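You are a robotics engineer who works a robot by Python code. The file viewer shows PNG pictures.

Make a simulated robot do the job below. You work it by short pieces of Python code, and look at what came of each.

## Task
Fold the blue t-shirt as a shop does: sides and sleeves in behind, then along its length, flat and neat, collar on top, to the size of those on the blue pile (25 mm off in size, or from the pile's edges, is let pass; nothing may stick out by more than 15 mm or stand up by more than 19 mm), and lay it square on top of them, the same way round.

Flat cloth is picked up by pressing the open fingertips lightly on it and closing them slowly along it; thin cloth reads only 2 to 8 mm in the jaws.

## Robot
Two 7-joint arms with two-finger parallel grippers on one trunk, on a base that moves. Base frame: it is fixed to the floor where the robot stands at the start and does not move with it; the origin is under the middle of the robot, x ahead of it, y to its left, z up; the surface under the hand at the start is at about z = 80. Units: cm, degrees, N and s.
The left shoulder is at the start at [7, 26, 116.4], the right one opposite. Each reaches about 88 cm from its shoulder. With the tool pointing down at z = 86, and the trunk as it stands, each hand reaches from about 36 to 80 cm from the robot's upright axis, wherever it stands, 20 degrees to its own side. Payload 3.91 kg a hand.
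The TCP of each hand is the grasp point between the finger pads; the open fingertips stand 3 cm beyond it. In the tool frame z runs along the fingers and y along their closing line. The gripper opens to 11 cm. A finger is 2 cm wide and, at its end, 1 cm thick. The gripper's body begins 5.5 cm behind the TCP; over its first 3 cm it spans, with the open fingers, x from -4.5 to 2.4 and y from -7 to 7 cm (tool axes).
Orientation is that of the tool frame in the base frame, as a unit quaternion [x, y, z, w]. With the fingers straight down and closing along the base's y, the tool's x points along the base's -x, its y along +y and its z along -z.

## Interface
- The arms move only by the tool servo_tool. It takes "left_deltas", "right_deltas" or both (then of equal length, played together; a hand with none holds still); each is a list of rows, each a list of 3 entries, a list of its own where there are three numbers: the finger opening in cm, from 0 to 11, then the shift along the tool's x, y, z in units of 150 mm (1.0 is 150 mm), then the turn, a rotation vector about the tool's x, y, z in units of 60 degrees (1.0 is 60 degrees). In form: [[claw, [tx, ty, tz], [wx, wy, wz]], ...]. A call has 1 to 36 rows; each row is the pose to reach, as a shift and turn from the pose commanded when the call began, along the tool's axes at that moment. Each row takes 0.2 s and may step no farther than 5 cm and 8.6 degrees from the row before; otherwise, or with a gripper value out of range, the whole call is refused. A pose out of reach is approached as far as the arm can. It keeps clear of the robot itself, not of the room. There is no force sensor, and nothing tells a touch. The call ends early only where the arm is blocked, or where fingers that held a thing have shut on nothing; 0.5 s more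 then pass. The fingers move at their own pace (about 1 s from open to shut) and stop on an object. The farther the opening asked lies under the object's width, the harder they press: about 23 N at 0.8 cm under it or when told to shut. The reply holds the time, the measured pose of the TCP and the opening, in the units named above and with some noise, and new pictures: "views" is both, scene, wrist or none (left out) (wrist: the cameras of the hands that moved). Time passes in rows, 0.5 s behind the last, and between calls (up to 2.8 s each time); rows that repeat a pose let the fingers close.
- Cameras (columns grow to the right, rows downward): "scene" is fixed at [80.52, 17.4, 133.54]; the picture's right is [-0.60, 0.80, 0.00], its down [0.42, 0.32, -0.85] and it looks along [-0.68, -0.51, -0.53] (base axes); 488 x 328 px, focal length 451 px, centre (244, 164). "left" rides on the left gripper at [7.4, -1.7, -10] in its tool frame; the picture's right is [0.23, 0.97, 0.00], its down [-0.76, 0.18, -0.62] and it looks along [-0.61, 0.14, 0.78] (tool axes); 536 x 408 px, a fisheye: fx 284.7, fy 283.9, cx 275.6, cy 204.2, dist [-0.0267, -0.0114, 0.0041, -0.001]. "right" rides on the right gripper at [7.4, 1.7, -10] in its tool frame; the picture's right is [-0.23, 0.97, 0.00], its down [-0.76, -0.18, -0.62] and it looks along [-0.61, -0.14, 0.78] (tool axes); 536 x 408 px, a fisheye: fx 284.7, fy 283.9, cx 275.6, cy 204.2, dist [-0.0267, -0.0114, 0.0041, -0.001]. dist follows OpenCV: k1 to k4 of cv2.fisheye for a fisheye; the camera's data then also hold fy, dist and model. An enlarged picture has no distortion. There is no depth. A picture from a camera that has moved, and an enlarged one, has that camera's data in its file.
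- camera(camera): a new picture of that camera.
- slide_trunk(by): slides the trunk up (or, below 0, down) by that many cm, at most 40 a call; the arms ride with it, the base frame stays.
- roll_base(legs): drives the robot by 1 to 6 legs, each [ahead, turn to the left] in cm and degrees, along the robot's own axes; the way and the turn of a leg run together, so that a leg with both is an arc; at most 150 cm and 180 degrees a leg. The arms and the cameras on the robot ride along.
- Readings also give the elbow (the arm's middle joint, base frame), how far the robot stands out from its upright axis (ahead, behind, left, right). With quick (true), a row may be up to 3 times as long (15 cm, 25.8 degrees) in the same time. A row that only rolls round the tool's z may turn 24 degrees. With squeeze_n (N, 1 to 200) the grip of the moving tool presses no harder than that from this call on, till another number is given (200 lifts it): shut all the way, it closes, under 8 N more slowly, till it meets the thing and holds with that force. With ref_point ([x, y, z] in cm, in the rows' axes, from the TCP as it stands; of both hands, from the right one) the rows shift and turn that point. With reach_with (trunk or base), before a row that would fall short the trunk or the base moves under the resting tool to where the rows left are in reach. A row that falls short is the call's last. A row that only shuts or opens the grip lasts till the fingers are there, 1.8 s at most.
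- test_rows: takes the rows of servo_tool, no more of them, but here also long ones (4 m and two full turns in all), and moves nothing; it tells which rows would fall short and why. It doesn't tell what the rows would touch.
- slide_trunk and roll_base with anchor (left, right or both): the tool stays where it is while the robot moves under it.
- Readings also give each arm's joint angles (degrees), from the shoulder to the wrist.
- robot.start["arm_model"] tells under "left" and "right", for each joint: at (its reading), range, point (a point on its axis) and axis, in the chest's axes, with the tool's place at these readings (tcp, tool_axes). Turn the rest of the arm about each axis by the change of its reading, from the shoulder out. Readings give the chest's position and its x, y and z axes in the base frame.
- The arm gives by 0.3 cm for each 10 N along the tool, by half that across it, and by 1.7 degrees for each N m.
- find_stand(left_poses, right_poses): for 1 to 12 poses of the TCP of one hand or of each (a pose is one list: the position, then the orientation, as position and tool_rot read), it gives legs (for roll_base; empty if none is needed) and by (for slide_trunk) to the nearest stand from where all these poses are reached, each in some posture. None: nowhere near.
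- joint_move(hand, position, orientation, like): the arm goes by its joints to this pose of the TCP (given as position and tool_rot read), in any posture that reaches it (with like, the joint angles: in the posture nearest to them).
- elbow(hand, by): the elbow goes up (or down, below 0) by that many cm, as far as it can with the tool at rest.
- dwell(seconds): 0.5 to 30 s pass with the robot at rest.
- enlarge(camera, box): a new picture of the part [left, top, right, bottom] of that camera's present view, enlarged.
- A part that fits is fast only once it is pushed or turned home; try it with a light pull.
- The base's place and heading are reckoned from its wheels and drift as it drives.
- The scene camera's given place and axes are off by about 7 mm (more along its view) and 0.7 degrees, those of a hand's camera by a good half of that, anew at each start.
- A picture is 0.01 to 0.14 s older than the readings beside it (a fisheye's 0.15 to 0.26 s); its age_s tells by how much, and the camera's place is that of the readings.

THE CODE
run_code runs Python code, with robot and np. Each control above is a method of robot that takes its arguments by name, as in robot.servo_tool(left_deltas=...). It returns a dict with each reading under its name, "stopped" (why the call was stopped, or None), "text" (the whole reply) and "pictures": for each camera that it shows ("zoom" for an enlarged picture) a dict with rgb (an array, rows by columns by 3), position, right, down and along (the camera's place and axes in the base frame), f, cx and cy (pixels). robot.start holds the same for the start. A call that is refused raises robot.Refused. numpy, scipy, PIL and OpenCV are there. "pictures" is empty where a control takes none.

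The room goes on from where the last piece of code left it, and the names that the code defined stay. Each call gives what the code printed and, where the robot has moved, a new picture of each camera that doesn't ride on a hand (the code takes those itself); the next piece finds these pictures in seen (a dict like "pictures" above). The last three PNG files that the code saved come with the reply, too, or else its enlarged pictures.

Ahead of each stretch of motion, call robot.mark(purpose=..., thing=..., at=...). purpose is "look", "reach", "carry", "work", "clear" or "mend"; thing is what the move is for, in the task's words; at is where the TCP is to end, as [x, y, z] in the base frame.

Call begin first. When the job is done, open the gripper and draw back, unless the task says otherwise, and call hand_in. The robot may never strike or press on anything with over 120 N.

Request:
begin()

```text
The code runs in /workdir/runs/start0.
clock: 0.0
left_position: [31.63, -1.42, 110.93]
left_tool_rot: [0.0, 1.0, 0.001, 0.001]
left_grip_width: 11.0
left_joint angles: [129.8, 0.0, -85.9, 120.1, -70.4, 35.5, -142.0]
left_elbow: [35.9, 22.9, 140.8]
right_position: [41.0, -33.19, 113.17]
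right_tool_rot: [0.001, 1.0, 0.001, 0.0]
right_grip_width: 11.0
right_joint angles: [-29.3, 136.3, 51.9, 122.6, -75.6, 38.6, 159.5]
right_elbow: [22.9, -50.4, 140.8]
trunk travel left (down, up): [-67.4, 26.6]
robot x, y, heading: [0.18, 0.16, 0.2]
stands out: [46.0, 28.0, 32.0, 58.0]
chest position: [0.01, -0.02, 116.41]
chest axes: [[1.0, 0.0, -0.0001], [0.0, 1.0, 0.0002], [0.0001, -0.0002, 1.0]]
at 0 s; pictures: scene
```

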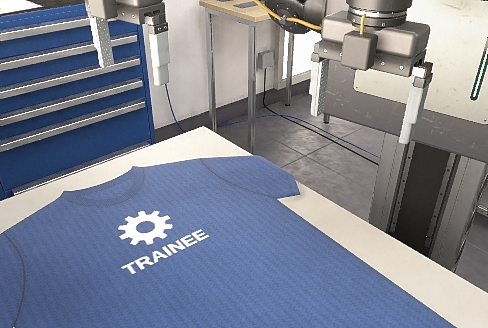

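```python
from PIL import Image
import json
print(robot.start.keys())
print(robot.start['text'])
print(robot.start['arm_model'])
for c in ['scene','left','right']:
    r=robot.camera(camera=c)
    p=r['pictures'][c]
    print(c,{k:v for k,v in p.items() if k!='rgb'})
    Image.fromarray(p['rgb']).resize((p['rgb'].shape[1]*2,p['rgb'].shape[0]*2),Image.LANCZOS).save(f'{c}.png')
```

```text
dict_keys(['stopped', 'text', 'clock', 'left_position', 'left_tool_rot', 'left_grip_width', 'left_joint angles', 'left_elbow', 'right_position', 'right_tool_rot', 'right_grip_width', 'right_joint angles', 'right_elbow', 'trunk travel left (down, up)', 'robot x, y, heading', 'stands out', 'chest position', 'chest axes', 'pictures', 'arm_model'])
clock: 0.0
left_position: [31.63, -1.42, 110.93]
left_tool_rot: [0.0, 1.0, 0.001, 0.001]
left_grip_width: 11.0
left_joint angles: [129.8, 0.0, -85.9, 120.1, -70.4, 35.5, -142.0]
left_elbow: [35.9, 22.9, 140.8]
right_position: [41.0, -33.19, 113.17]
right_tool_rot: [0.001, 1.0, 0.001, 0.0]
right_grip_width: 11.0
right_joint angles: [-29.3, 136.3, 51.9, 122.6, -75.6, 38.6, 159.5]
right_elbow: [22.9, -50.4, 140.8]
trunk travel left (down, up): [-67.4, 26.6]
robot x, y, heading: [0.18, 0.16, 0.2]
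stands out: [46.0, 28.0, 32.0, 58.0]
chest position: [0.01, -0.02, 116.41]
chest axes: [[1.0, 0.0, -0.0001], [0.0, 1.0, 0.0002], [0.0001, -0.0002, 1.0]]
{'left': {'at': [129.8, -0.03, -85.89, 120.15, -70.43, 35.5, -142.01], 'range': [[-66.0, 170.0], [-23.0, 147.0], [-147.0, 147.0], [2.0, 144.0], [-84.0, 84.0], [-115.0, 115.0], [-172.0, 172.0]], 'point': [[6.98, 18.8, 0.01], [6.98, 26.03, 0.0], [15.71, 26.03, 7.27], [35.91, 22.93, 24.4], [28.01, 1.36, 19.84], [31.57, -1.4, 13.53], [31.58, -1.4, 8.03]], 'axis': [[0.0, -1.0, 0.0002], [-0.6402, 0.0001, 0.7682], [-0.7682, 0.0004, -0.6402], [0.6385, -0.0719, -0.7663], [-0.641, 0.5013, -0.5812], [0.6151, 0.7884, 0.0016], [-0.0015, -0.0008, 1.0]], 'slides': [False, False, False, False, False, False, False], 'tcp': [31.6, -1.39, -5.47], 'tool_axes': [[-1.0, -0.0006, -0.0015], [-0.0006, 1.0, 0.0008], [0.0015, 0.0008, -1.0]]}, 'right': {'at': [-29.32, 136.3, 51.94, 122.57, -75.57, 38.63, 159.47], 'range': [[-66.0, 170.0], [-23.0, 147.0], [-147.0, 147.0], [2.0, 144.0], [-84.0, 84.0], [-115.0, 115.0], [-172.0, 172.0]], 'point': [[6.98, -18.76, 0.01], [6.98, -26.0, 0.01], [11.0, -33.84, 7.17], [22.87, -50.37, 24.41], [36.44, -31.46, 21.84], [40.97, -33.16, 15.78], [40.97, -33.16, 10.28]], 'axis': [[0.0, -1.0, 0.0002], [-0.872, 0.0001, 0.4896], [0.354, -0.6908, 0.6305], [-0.4781, 0.4458, 0.7568], [0.731, -0.2757, 0.6242], [0.3524, 0.9359, 0.0007], [0.0002, 0.0006, -1.0]], 'slides': [False, False, False, False, False, False, False], 'tcp': [40.97, -33.15, -3.22], 'tool_axes': [[-1.0, 0.0019, -0.0002], [0.0019, 1.0, 0.0006], [0.0002, 0.0006, -1.0]]}}
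scene {'position': array([ 80.52,  17.4 , 133.54]), 'right': array([-0.6013,  0.7991,  0.    ]), 'down': array([ 0.4244,  0.3194, -0.8473]), 'along': array([-0.677 , -0.5094, -0.5312]), 'f': 450.6, 'cx': 244.0, 'cy': 164.0, 'age_s': 0.019}
left {'position': array([ 24.24,  -3.1 , 120.94]), 'right': array([-0.2277,  0.9737,  0.0011]), 'down': array([0.7608, 0.1772, 0.6244]), 'along': array([ 0.6078,  0.143 , -0.7811]), 'f': 284.7, 'cx': 275.6, 'cy': 204.2, 'fy': 283.9, 'dist': array([-0.0267, -0.0114,  0.0041, -0.001 ]), 'model': 'fisheye', 'age_s': 0.183}
right {'position': array([ 33.62, -31.49, 123.32]), 'right': array([0.2289, 0.9734, 0.0011]), 'down': array([ 0.7613, -0.1798,  0.6229]), 'along': array([ 0.6066, -0.1418, -0.7823]), 'f': 284.7, 'cx': 275.6, 'cy': 204.2, 'fy': 283.9, 'dist': array([-0.0267, -0.0114,  0.0041, -0.001 ]), 'model': 'fisheye', 'age_s': 0.181}
at 0 s; pictures: scene.png, left.png, right.png
```

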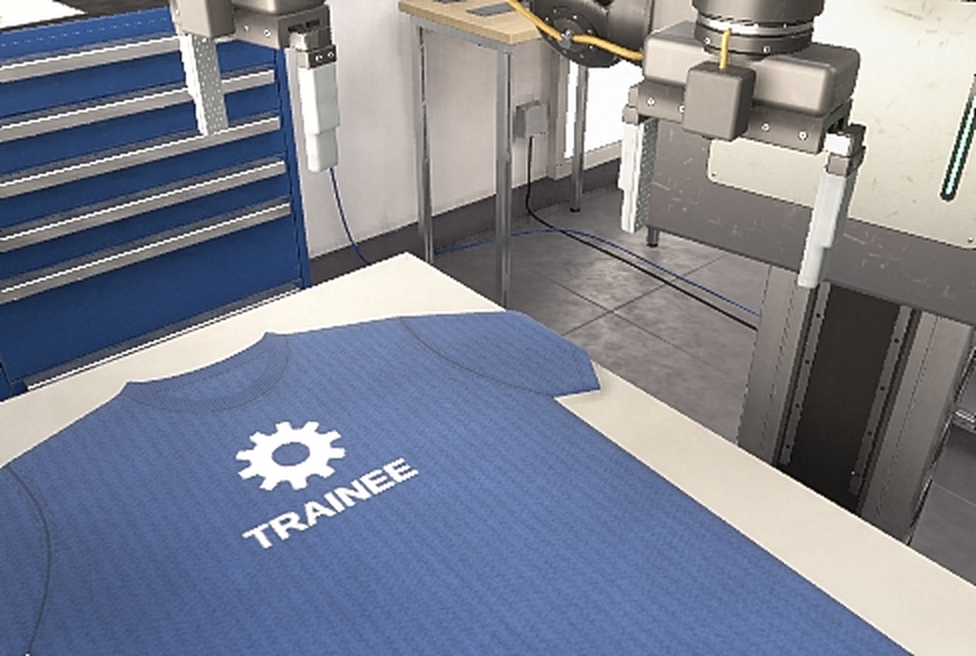

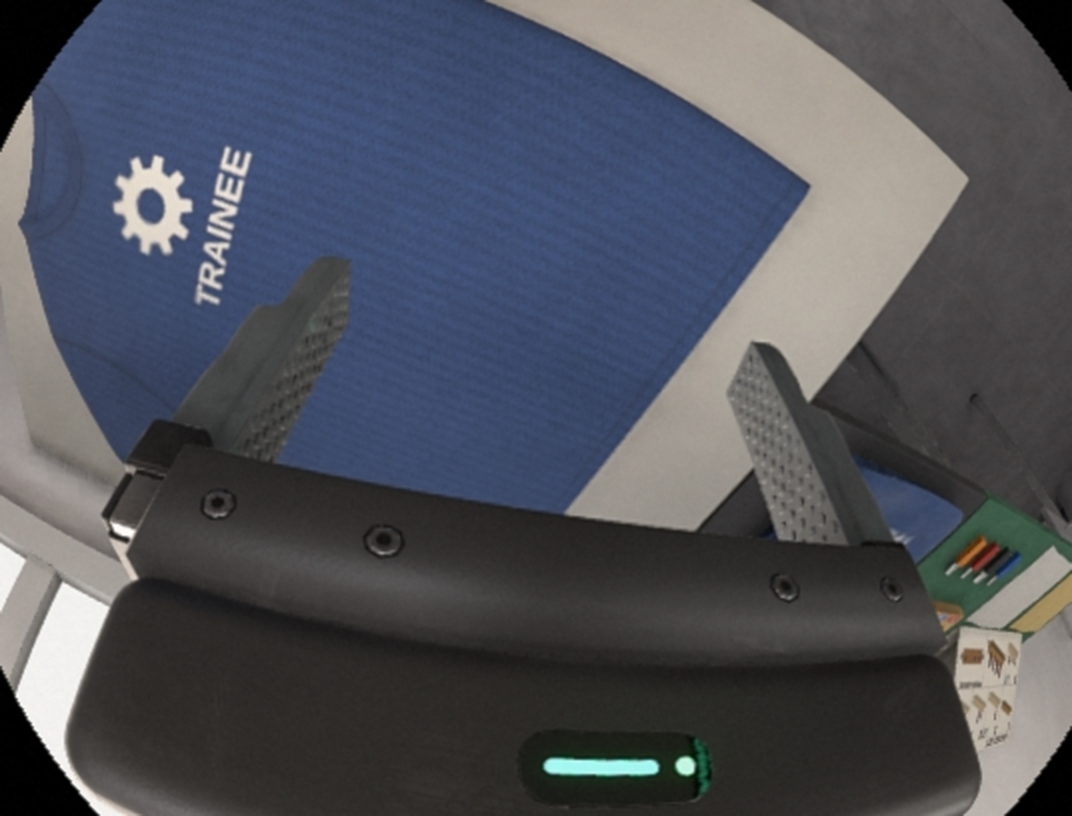

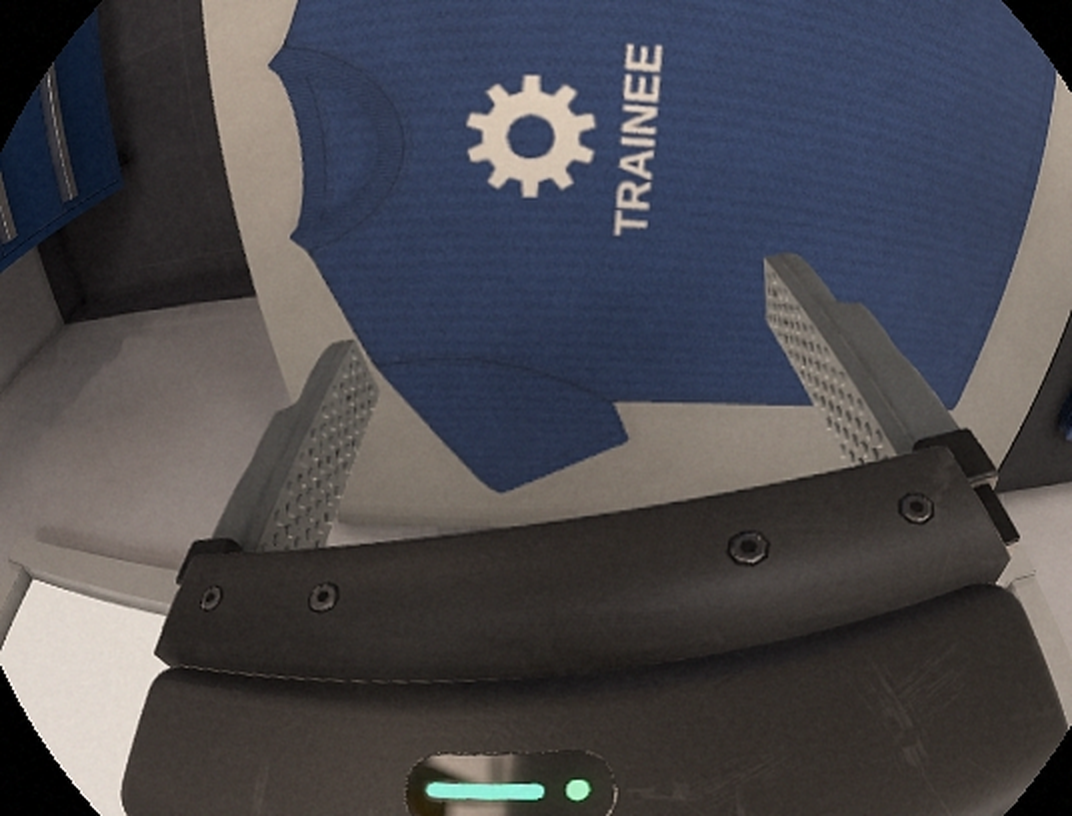

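```python
import cv2
from scipy.spatial.transform import Rotation as Rot
def proj(p,P):
    P=np.asarray(P,float); d=P-p['position']
    x=d@p['right'];y=d@p['down'];z=d@p['along']
    if p.get('model')=='fisheye':
        r=np.hypot(x,y);th=np.arctan2(r,z);k=p['dist']
        td=th*(1+k[0]*th**2+k[1]*th**4+k[2]*th**6+k[3]*th**8)
        s=td/np.maximum(r,1e-9)
        u=p['cx']+p['f']*x*s; v=p['cy']+p['fy']*y*s
        bad=th>1.45
    else:
        u=p['cx']+p['f']*x/z; v=p['cy']+p.get('fy',p['f'])*y/z; bad=z<=0
    return np.stack([np.where(bad,-1e4,u),np.where(bad,-1e4,v)],-1)
def ray(p,u,v):
    a=(u-p['cx'])/p['f'];b=(v-p['cy'])/p.get('fy',p['f'])
    if p.get('model')=='fisheye':
        td=np.hypot(a,b);k=p['dist'];th=td
        for i in range(20): th=td/(1+k[0]*th**2+k[1]*th**4+k[2]*th**6+k[3]*th**8)
        s=np.sin(th)/max(td,1e-9); d=a*s*p['right']+b*s*p['down']+np.cos(th)*p['along']
    else: d=a*p['right']+b*p['down']+p['along']
    return d/np.linalg.norm(d)
def hit(p,u,v,z=80):
    d=ray(p,u,v);return p['position']+d*(z-p['position'][2])/d[2]
def tri(obs):
    A=np.zeros((3,3));b=np.zeros(3)
    for p,u,v in obs:
        d=ray(p,u,v);M=np.eye(3)-np.outer(d,d);A+=M;b+=M@p['position']
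    X=np.linalg.solve(A,b)
    return X,[np.round(proj(p,X)-[u,v],1) for p,u,v in obs]
def ortho(p,z=80,xr=(10,120),yr=(-70,80),s=7,grid=10,name=None):
    # up=+x, left=+y
    xs=xr[1]-(np.arange(int((xr[1]-xr[0])*s))+.5)/s; ys=yr[1]-(np.arange(int((yr[1]-yr[0])*s))+.5)/s
    X,Y=np.meshgrid(xs,ys,indexing='ij')
    uv=proj(p,np.stack([X,Y,np.full_like(X,z)],-1)).astype(np.float32)
    im=cv2.remap(np.ascontiguousarray(p['rgb']),uv[...,0],uv[...,1],cv2.INTER_CUBIC)
    if grid:
        o=im.copy()
        for x in range(int(np.ceil(xr[0]/grid))*grid,int(xr[1])+1,grid):
            r=int((xr[1]-x)*s);cv2.line(o,(0,r),(im.shape[1],r),(255,255,0),1)
        for y in range(int(np.ceil(yr[0]/grid))*grid,int(yr[1])+1,grid):
            c=int((yr[1]-y)*s);cv2.line(o,(c,0),(c,im.shape[0]),(255,255,0),1)
        im=cv2.addWeighted(o,.35,im,.65,0)
        for x in range(int(np.ceil(xr[0]/grid))*grid,int(xr[1])+1,grid):
            cv2.putText(im,str(x),(2,int((xr[1]-x)*s)-2),0,.45,(255,80,80),1,cv2.LINE_AA)
        for y in range(int(np.ceil(yr[0]/grid))*grid,int(yr[1])+1,grid):
            cv2.putText(im,str(y),(int((yr[1]-y)*s)+2,12),0,.45,(255,80,80),1,cv2.LINE_AA)
    if name: Image.fromarray(im).save(name)
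    return im
def cam(c): return robot.camera(camera=c)['pictures'][c]
P0={c:cam(c) for c in ['scene','left','right']}
for c in P0: ortho(P0[c],name=f'o_{c}.png')
```

```text
at 0 s; pictures: o_scene.png, o_left.png, o_right.png
```

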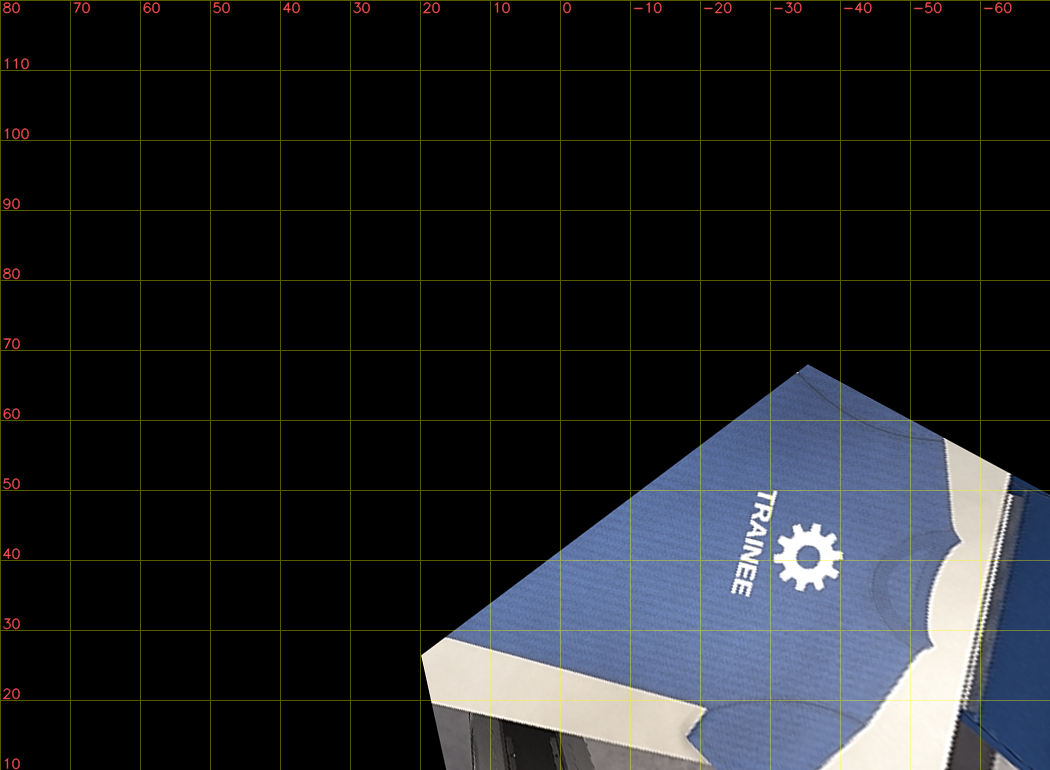

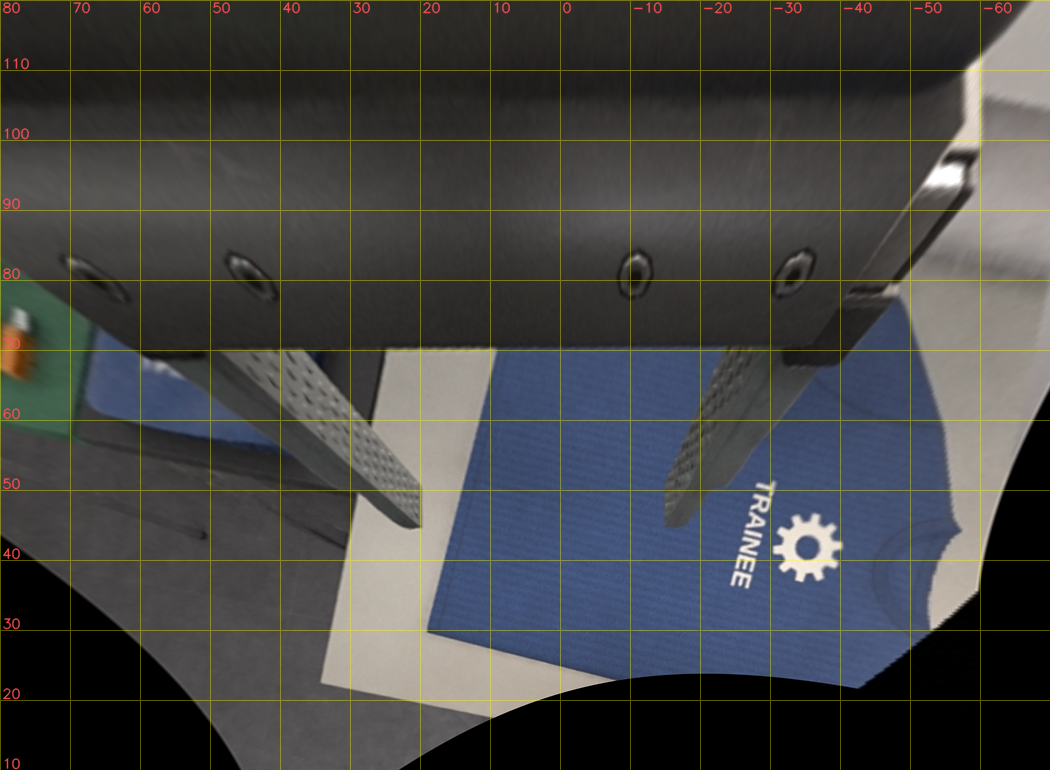

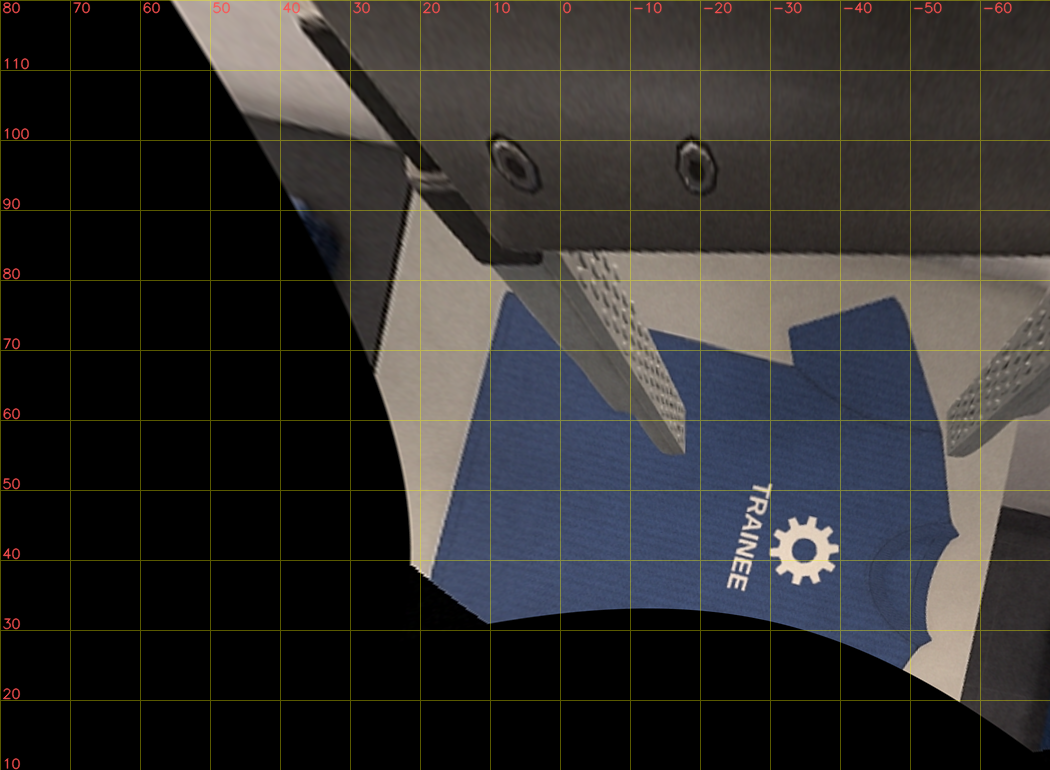

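```python
r=robot.enlarge(camera='left',box=[340,160,536,380]); Image.fromarray(r['pictures']['zoom']['rgb']).save('z1.png'); print({k:v for k,v in r['pictures']['zoom'].items() if k!='rgb'}, r['pictures']['zoom']['rgb'].shape)
r=robot.enlarge(camera='scene',box=[180,120,320,220]); Image.fromarray(r['pictures']['zoom']['rgb']).save('z2.png')
r=robot.enlarge(camera='scene',box=[40,140,180,240]); Image.fromarray(r['pictures']['zoom']['rgb']).save('z3.png')
```

```text
{'position': array([ 24.24,  -3.1 , 120.94]), 'right': array([-0.2277,  0.9737,  0.0011]), 'down': array([0.7608, 0.1772, 0.6244]), 'along': array([ 0.6078,  0.143 , -0.7811]), 'f': 224.9, 'cx': 53.5, 'cy': 53.5, 'age_s': 0.183} (536, 536, 3)
at 0 s; pictures: z1.png, z2.png, z3.png
```

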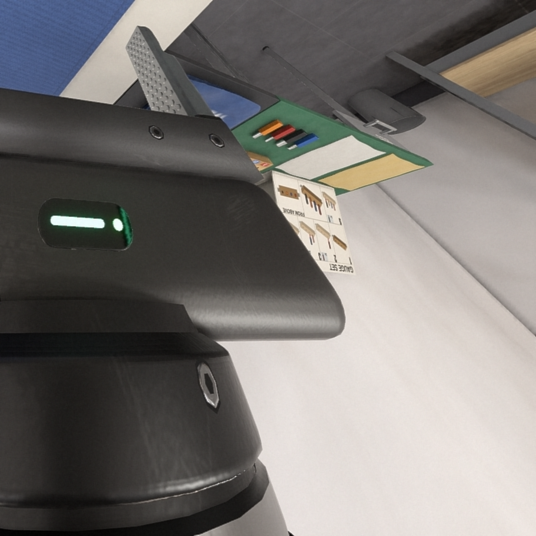

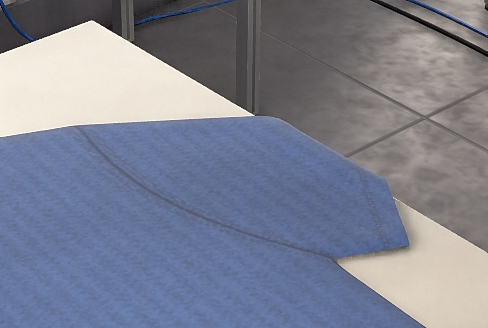

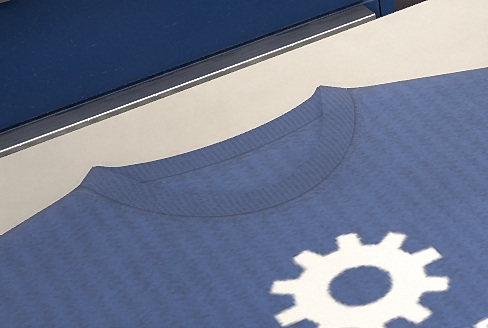

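```python
from scipy.spatial.transform import Slerp
R0=Rot.from_quat([0,1,0,0])
def ori(yaw=0,tilt=0,tdir=None):
    # yaw about base z; tilt: fingers lean toward azimuth tdir (default: yaw)
    R=Rot.from_euler('z',yaw,degrees=True)*R0
    if tilt:
        a=np.radians(yaw if tdir is None else tdir)
        ax=np.array([np.sin(a),-np.cos(a),0])
        R=Rot.from_rotvec(ax*np.radians(tilt))*R
    return R
CMD={}; LAST={}
def sync(r,hands=('left','right')):
    for h in hands:
        g=CMD[h][2] if h in CMD else 11.0
        CMD[h]=(np.array(r[h+'_position'],float),Rot.from_quat(r[h+'_tool_rot']),g)
sync(robot.start); LAST=robot.start
def rows_of(h,poses,base=None):
    p0,Q0,_=base or CMD[h]; out=[]
    for p,Q,g in poses:
        t=Q0.inv().apply(np.asarray(p,float)-p0)/15; w=np.degrees((Q0.inv()*Q).as_rotvec())/60
        out.append([float(g),[float(x) for x in t],[float(x) for x in w]])
    return out
def seg(a,b,n=None,v=4.0,w=7.5,ease=True):
    pa,Qa,ga=a; pb,Qb,gb=b; pa=np.asarray(pa,float);pb=np.asarray(pb,float)
    ang=np.degrees((Qa.inv()*Qb).magnitude())
    k=1.3 if ease else 1
    if n is None: n=max(1,int(np.ceil(k*max(np.linalg.norm(pb-pa)/v,ang/w))))
    S=Slerp([0,1],Rot.concatenate([Qa,Qb])); out=[]
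    for i in range(1,n+1):
        t=i/n
        if ease: t=0.5*t+0.5*(3*t*t-2*t**3)
        out.append((pa+(pb-pa)*t,S(min(t,1)),ga+(gb-ga)*t))
    return out
def show(r):
    print('t',r['clock'],'stopped',r['stopped'])
    for h in ('left','right'):
        print(' ',h,r[h+'_position'],r[h+'_tool_rot'],'g',r[h+'_grip_width'],'J',r[h+'_joint angles'],'el',r[h+'_elbow'])
    print('  base',r['robot x, y, heading'],'chest',r['chest position'])
def go(left=None,right=None,**kw):
    global LAST
    a={}
    if left: a['left_deltas']=rows_of('left',left)
    if right: a['right_deltas']=rows_of('right',right)
    r=robot.servo_tool(**a,**kw); LAST=r
    for h,l in (('left',left),('right',right)):
        if l: CMD[h]=(np.array(l[-1][0],float),l[-1][1],l[-1][2])
    show(r)
    if r['stopped']: print(r['text'])
    return r
def test(left=None,right=None):
    a={}
    if left: a['left_deltas']=rows_of('left',left)
    if right: a['right_deltas']=rows_of('right',right)
    r=robot.test_rows(**a); print(r['text']); return r
L=seg(CMD['left'],([48,38,116],ori(10),11))
r=test(left=L); print(r.keys(),len(L))
```

```text
left hand would fall short: row 9, 10, 11, 12, 13, 14 (row 9: joint 3, 7 at its end (1 is at the shoulder); short by 3.2 cm and 1.0 degrees; another posture of the arm reaches the last pose; with reach_with the robot looks for a place from which the rows are in reach)
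dict_keys(['stopped', 'text', 'left hand would fall short', 'pictures']) 14
at 0 s; pictures: scene
```

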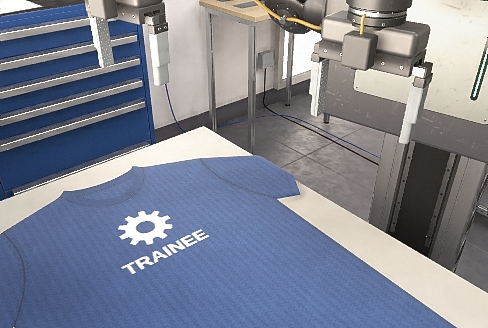

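```python
from scipy.optimize import least_squares
AM=robot.start['arm_model']
def rodr(a,t):
    K=np.array([[0,-a[2],a[1]],[a[2],0,-a[0]],[-a[1],a[0],0]]);return np.eye(3)+np.sin(t)*K+(1-np.cos(t))*K@K
MD={h:dict(at=np.array(AM[h]['at']),rng=np.array(AM[h]['range']),pt=np.array(AM[h]['point']),ax=np.array(AM[h]['axis'])/np.linalg.norm(AM[h]['axis'],axis=1)[:,None],tcp=np.array(AM[h]['tcp']),T=np.array(AM[h]['tool_axes']).T) for h in AM}
def fk(h,q,full=False):
    m=MD[h];R=np.eye(3);t=np.zeros(3);pts=[];axs=[]
    for i in range(7):
        pts.append(R@m['pt'][i]+t);axs.append(R@m['ax'][i])
        Ri=rodr(m['ax'][i],np.radians(q[i]-m['at'][i]));ti=m['pt'][i]-Ri@m['pt'][i]
        t=R@ti+t;R=R@Ri
    p=R@m['tcp']+t;Q=R@m['T']
    return (p,Q,np.array(pts),np.array(axs)) if full else (p,Q)
def ik(h,p,Q,q0,iters=60,center=0.0):
    # p,Q in chest frame
    m=MD[h];q=np.array(q0,float);Qm=Q.as_matrix();lo,hi=m['rng'].T;mid=(lo+hi)/2;half=(hi-lo)/2
    for it in range(iters):
        pp,QQ,pts,axs=fk(h,q,True)
        e=np.r_[p-pp,20*Rot.from_matrix(Qm@QQ.T).as_rotvec()]
        J=np.vstack([np.cross(axs,pp-pts).T,20*axs.T])
        if np.linalg.norm(e)<0.02 and (center==0 or it>25): break
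        free=np.ones(7,bool)
        for k in range(3):
            Jf=J*free;Jp=Jf.T@np.linalg.inv(Jf@Jf.T+1.0*np.eye(6))
            dq=Jp@e
            if center:
                g=-center*((q-mid)/half)**5
                dq=dq+(np.eye(7)-Jp@Jf)@(g*free)
            dq=np.degrees(dq);dq*=min(1,15/max(np.abs(dq).max(),1e-9))
            b=((q+dq>hi)|(q+dq<lo))&free
            if not b.any():break
            free&=~b
        q=np.clip(q+dq,lo,hi)
    pp,QQ=fk(h,q);return q,np.linalg.norm(np.r_[p-pp,20*Rot.from_matrix(Qm@QQ.T).as_rotvec()])
def margin(h,q):
    lo,hi=MD[h]['rng'].T;return np.minimum(q-lo,hi-q).min()
rng=np.random.default_rng(0)
def sols(h,p,Q,n=30,chest=(0,0,116.4),hd=0):
    Z=Rot.from_euler('z',-hd,degrees=True);pc=Z.apply(np.array(p,float)-chest);Qc=Z*Q;out=[]
    lo,hi=MD[h]['rng'].T
    for i in range(n):
        q,e=ik(h,pc,Qc,lo+(hi-lo)*rng.random(7),center=0.3)
        if e<0.3 and not any(np.abs(q-o).max()<20 for o in out): out.append(q)
    return sorted(out,key=lambda q:-margin(h,q))
np.set_printoptions(precision=2,suppress=True,linewidth=160)
for h,p,y in [('left',[48,38,116],10),('left',[50,20,83],0),('left',[50,20,83],90),('left',[50,20,83],-90),('right',[50,-30,83],0),('right',[50,-30,83],90),('right',[50,-30,83],-90)]:
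    print(h,p,y)
    for q in sols(h,p,ori(y)): print('   ',q.round(0),round(margin(h,q)),'elbow',fk(h,q,True)[2][3].round(0))
```

```text
left [48, 38, 116] 10
    [ 139.  -16.  115.  101.   72.   44. -161.] 7 elbow [32. 18. 27.]
    [-27. 145.  35. 101. -71.  44. 149.] 2 elbow [24. 46. 27.]
    [ 147.   39. -133.  100.  -84.   40.  146.] 0 elbow [25. 48. 25.]
left [50, 20, 83] 0
    [  92.   27. -109.  103.  -72.   -2.  165.] 7 elbow [42. 41.  0.]
left [50, 20, 83] 90
    [  97.   26. -116.  104.  -66.    0. -103.] 18 elbow [42. 40.  3.]
left [50, 20, 83] -90
    [  95.   26. -114.  104.  -68.   -0.   77.] 16 elbow [42. 40.  2.]
right [50, -30, 83] 0
    [  93.   41. -110.  104.  -72.   -2.  153.] 12 elbow [ 38. -48.   1.]
    [ 107.  -22.  135.  106.   49.    5. -170.] 1 elbow [ 42. -14.   8.]
right [50, -30, 83] 90
    [  91.   41. -106.  104.  -74.   -3.   62.] 10 elbow [ 37. -49.  -0.]
    [106. -23. 134. 106.  51.   4. 101.] 0 elbow [ 42. -13.   8.]
right [50, -30, 83] -90
    [  96.   40. -115.  105.  -69.   -1. -116.] 15 elbow [ 38. -48.   2.]
    [106. -23. 134. 106.  50.   5. -79.] 0 elbow [ 42. -13.   8.]
at 0 s; pictures: none, as the robot has not moved
```

```python
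for tgt in [([46,28,116],ori(45,10),11),([50,33,116],ori(45,5),11),([50,30,112],ori(50,10),11)]:
    L=seg(CMD['left'],tgt); print(len(L)); r=test(left=L)
```

```text
11
every row is in reach
13
every row is in reach
12
every row is in reach
at 0 s; pictures: scene
```

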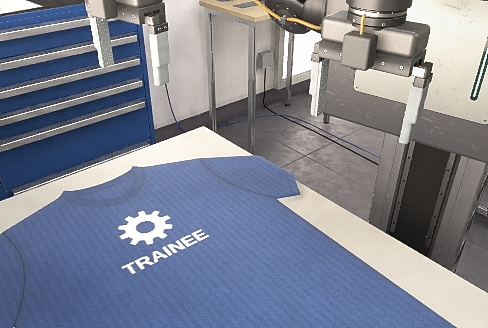

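```python
tgt=([54,36,118],ori(40,20),11)
L=seg(CMD['left'],tgt); r=test(left=L)
if 'every row' in r['text']:
    robot.mark(purpose='look',thing='blue pile',at=tgt[0])
    r=go(left=L)
    P1=cam('left'); Image.fromarray(P1['rgb']).resize((1072,816),Image.LANCZOS).save('l.png')
    ortho(P1,xr=(30,130),yr=(-10,120),name='o.png')
```

```text
every row is in reach
t 3.5 stopped None
  left [54.0, 36.04, 117.99] [-0.336, 0.926, 0.06, 0.162] g 11.0 J [151.9, 27.0, -143.9, 101.7, -67.3, 28.1, -172.8] el [25.5, 41.6, 145.7]
  right [41.01, -33.19, 113.16] [0.001, 1.0, 0.0, 0.0] g 11.0 J [-29.3, 136.3, 51.9, 122.5, -75.6, 38.6, 159.4] el [22.9, -50.4, 140.8]
  base [0.18, 0.16, 0.2] chest [0.01, -0.0, 116.41]
at 4 s; pictures: scene, l.png, o.png
```

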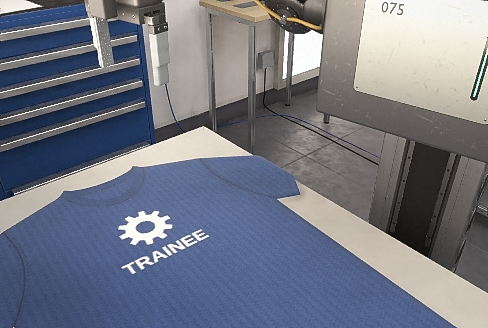

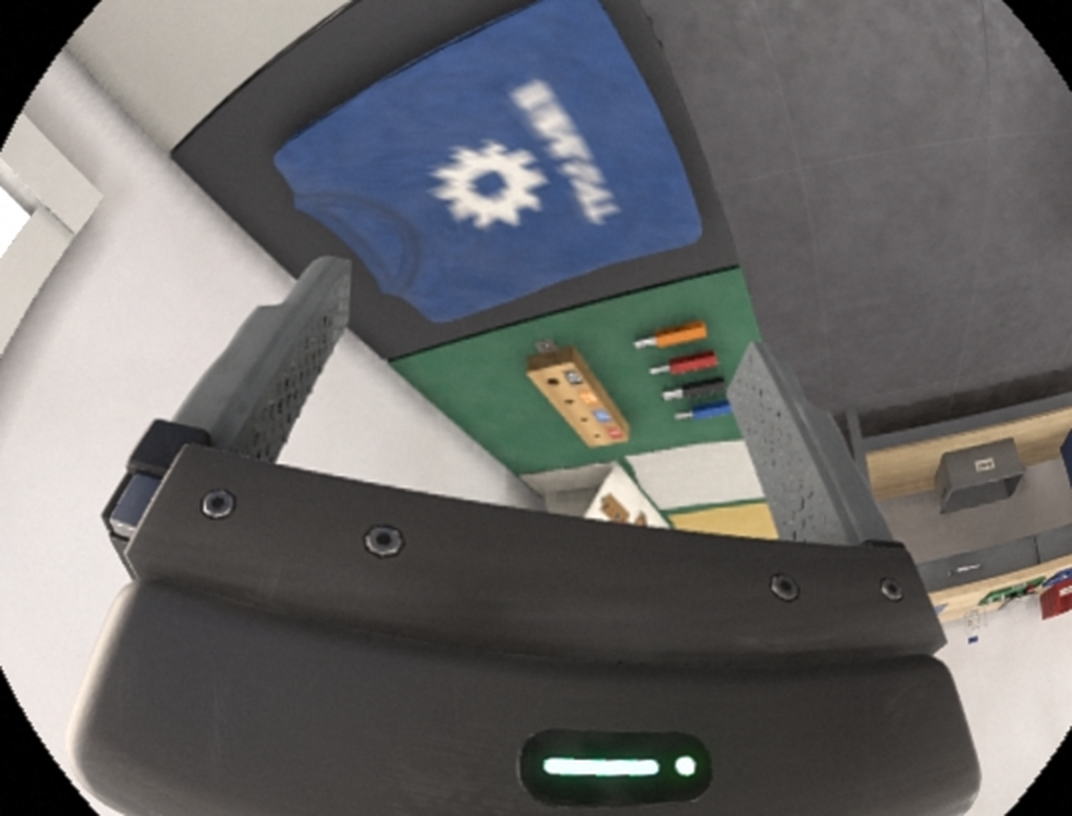

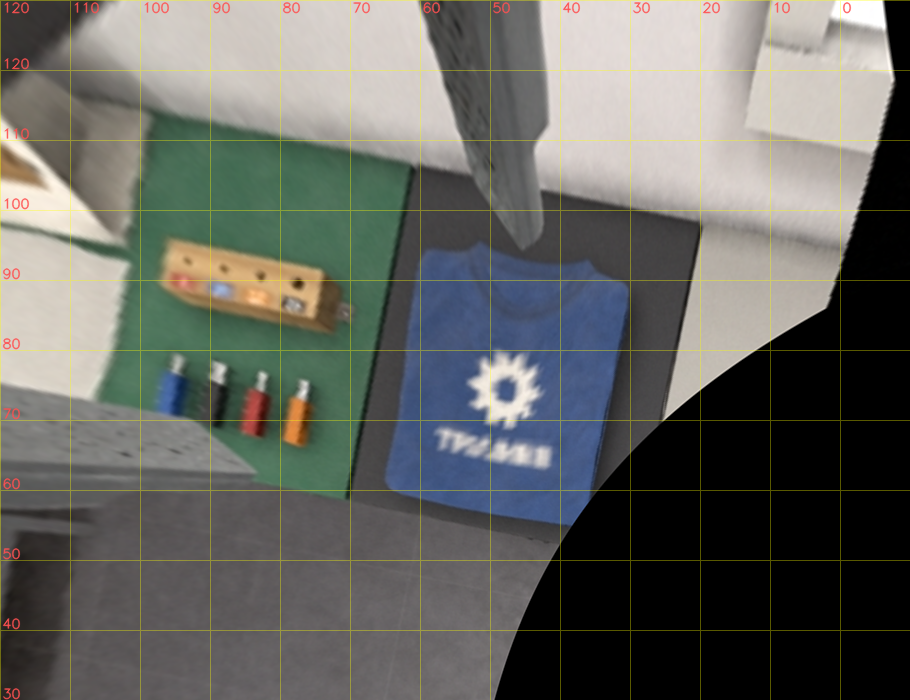

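```python
def stack(c,n=6):
    ps=[cam(c) for i in range(n)];p=dict(ps[0]);p['rgb']=np.mean([q['rgb'] for q in ps],0).round().astype(np.uint8)
    for k in ('position','right','down','along'): p[k]=np.mean([q[k] for q in ps],0)
    return p
P1=stack('left')
a=ortho(P1,z=83,xr=(48,100),yr=(20,75),s=12,grid=5)
b=ortho(P0['left'],z=83,xr=(48,100),yr=(20,75),s=12,grid=5)
Image.fromarray(np.hstack([a,b])).save('o.png')
Image.fromarray(P0['left']['rgb'][190:300,400:536]).resize((136*7,110*7),Image.BICUBIC).save('c0.png')
r=robot.enlarge(camera='left',box=[110,0,390,200]); Z1=r['pictures']['zoom']; Image.fromarray(Z1['rgb']).resize((1072,int(1072*Z1['rgb'].shape[0]/Z1['rgb'].shape[1])),Image.BICUBIC).save('z1.png'); print(Z1['rgb'].shape,Z1['f'],Z1['cx'],Z1['cy'],P1['position'])
```

```text
(536, 536, 3) 373.1 331.2 475.6 [ 47.16  28.14 124.91]
at 4 s; pictures: o.png, c0.png, z1.png
```

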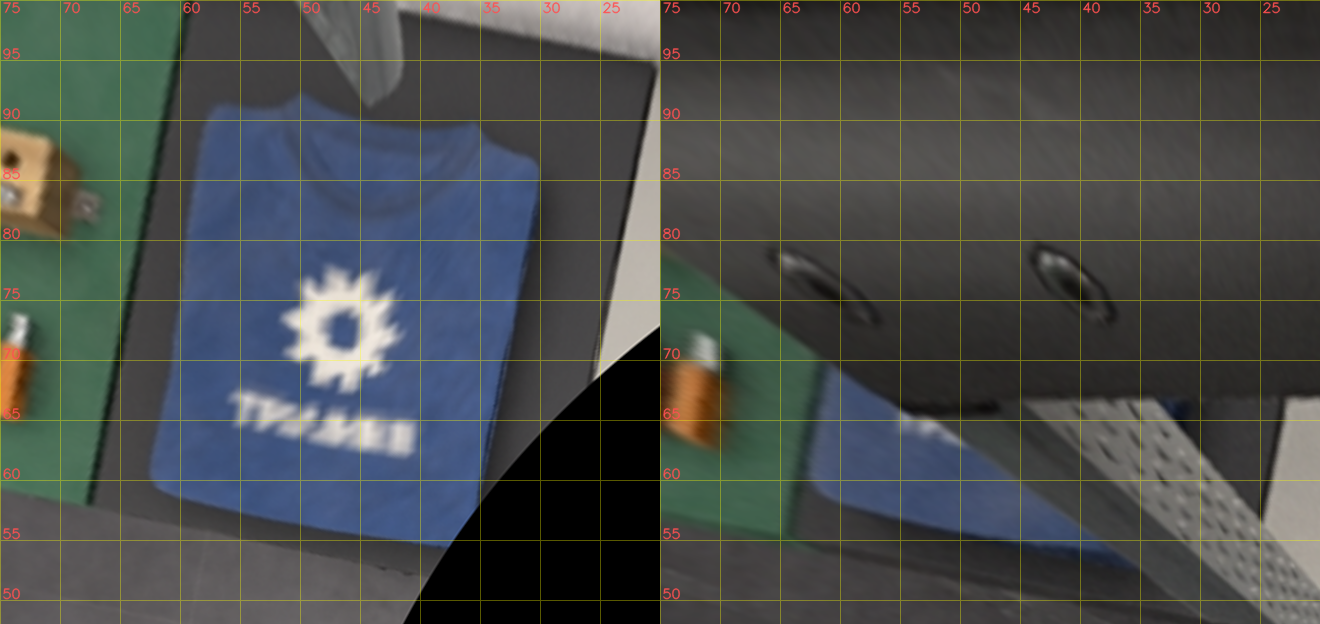

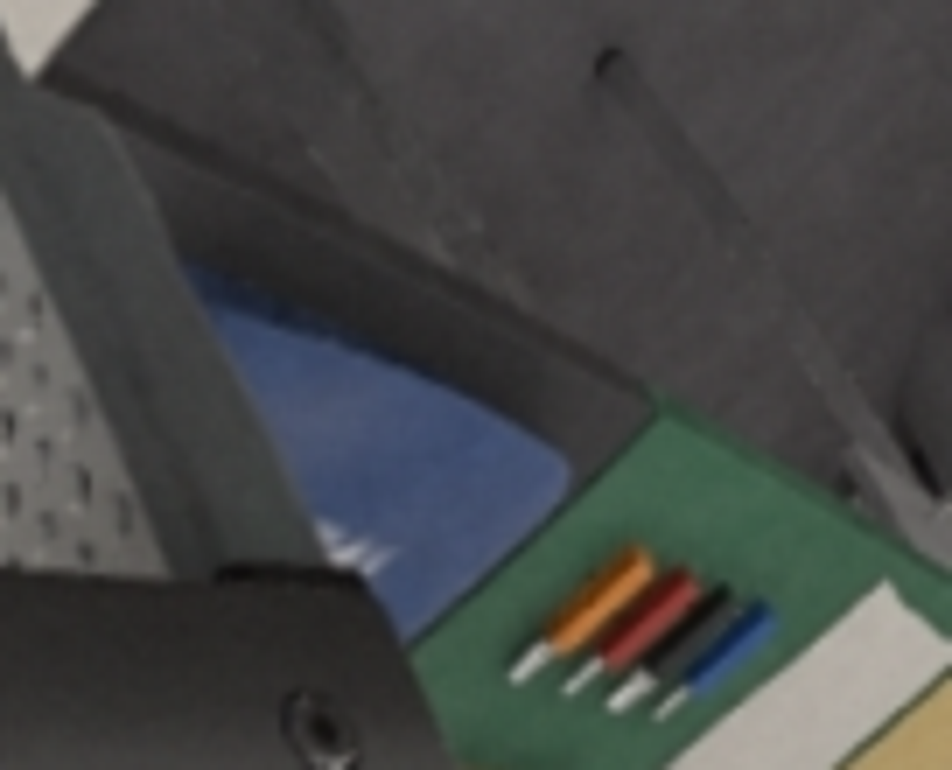

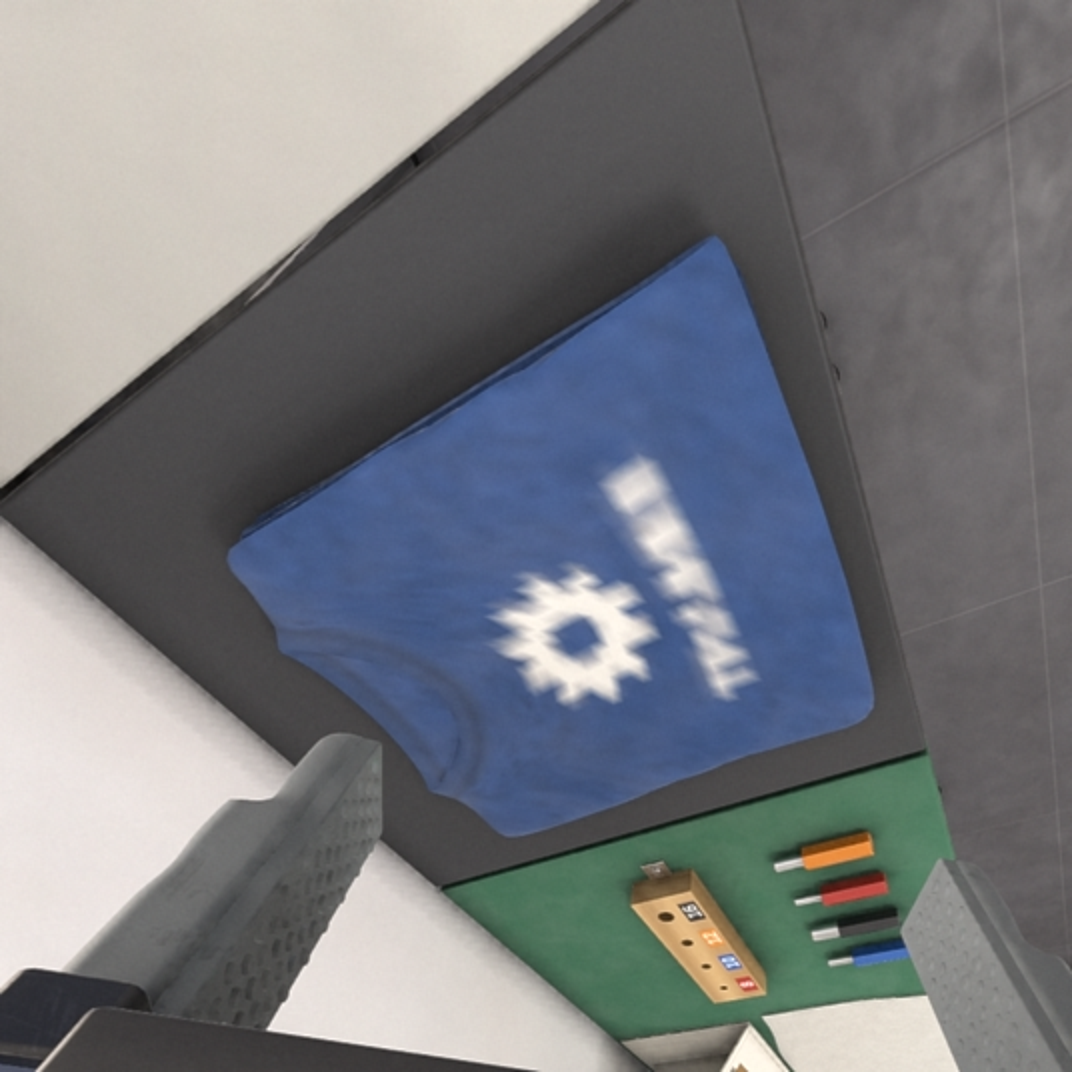

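```python
def uvz(p,x,y,z): return proj(p,[x,y,z])
print('table corner',tri([(P1,*uvz(P1,58,67.6,83)),(P0['left'],400+660/7-.5,190+402/7-.5)]))
print('orange tip',tri([(P1,*uvz(P1,73.8,73.3,83)),(P0['left'],400+515/7-.5,190+680/7-.5)]))
print('pile corner',tri([(Z1,868/2,716/2),(P0['left'],400+568/7-.5,190+468/7-.5)]))
ortho(Z1,z=83,xr=(48,100),yr=(20,72),s=16,grid=5,name='o.png')
r=robot.enlarge(camera='right',box=[60,0,536,260]); Z2=r['pictures']['zoom']; print(Z2['rgb'].shape,Z2['f'],Z2['cx'],Z2['cy'])
ortho(Z2,xr=(0,100),yr=(-70,40),s=9,name='o2.png')
S0=stack('scene')
ortho(S0,xr=(-5,70),yr=(-70,30),s=10,name='o3.png')
```

```text
table corner (array([59.18, 72.74, 77.74]), [array([1. , 0.2]), array([-0.7,  0.3])])
orange tip (array([75.33, 76.24, 80.37]), [array([0.7, 0.1]), array([-0.5,  0.2])])
pile corner (array([60.29, 63.95, 81.37]), [array([0.6, 0.1]), array([-0.3,  0.1])])
(536, 536, 3) 151.5 211.0 324.6
at 4 s; pictures: o.png, o2.png, o3.png
```

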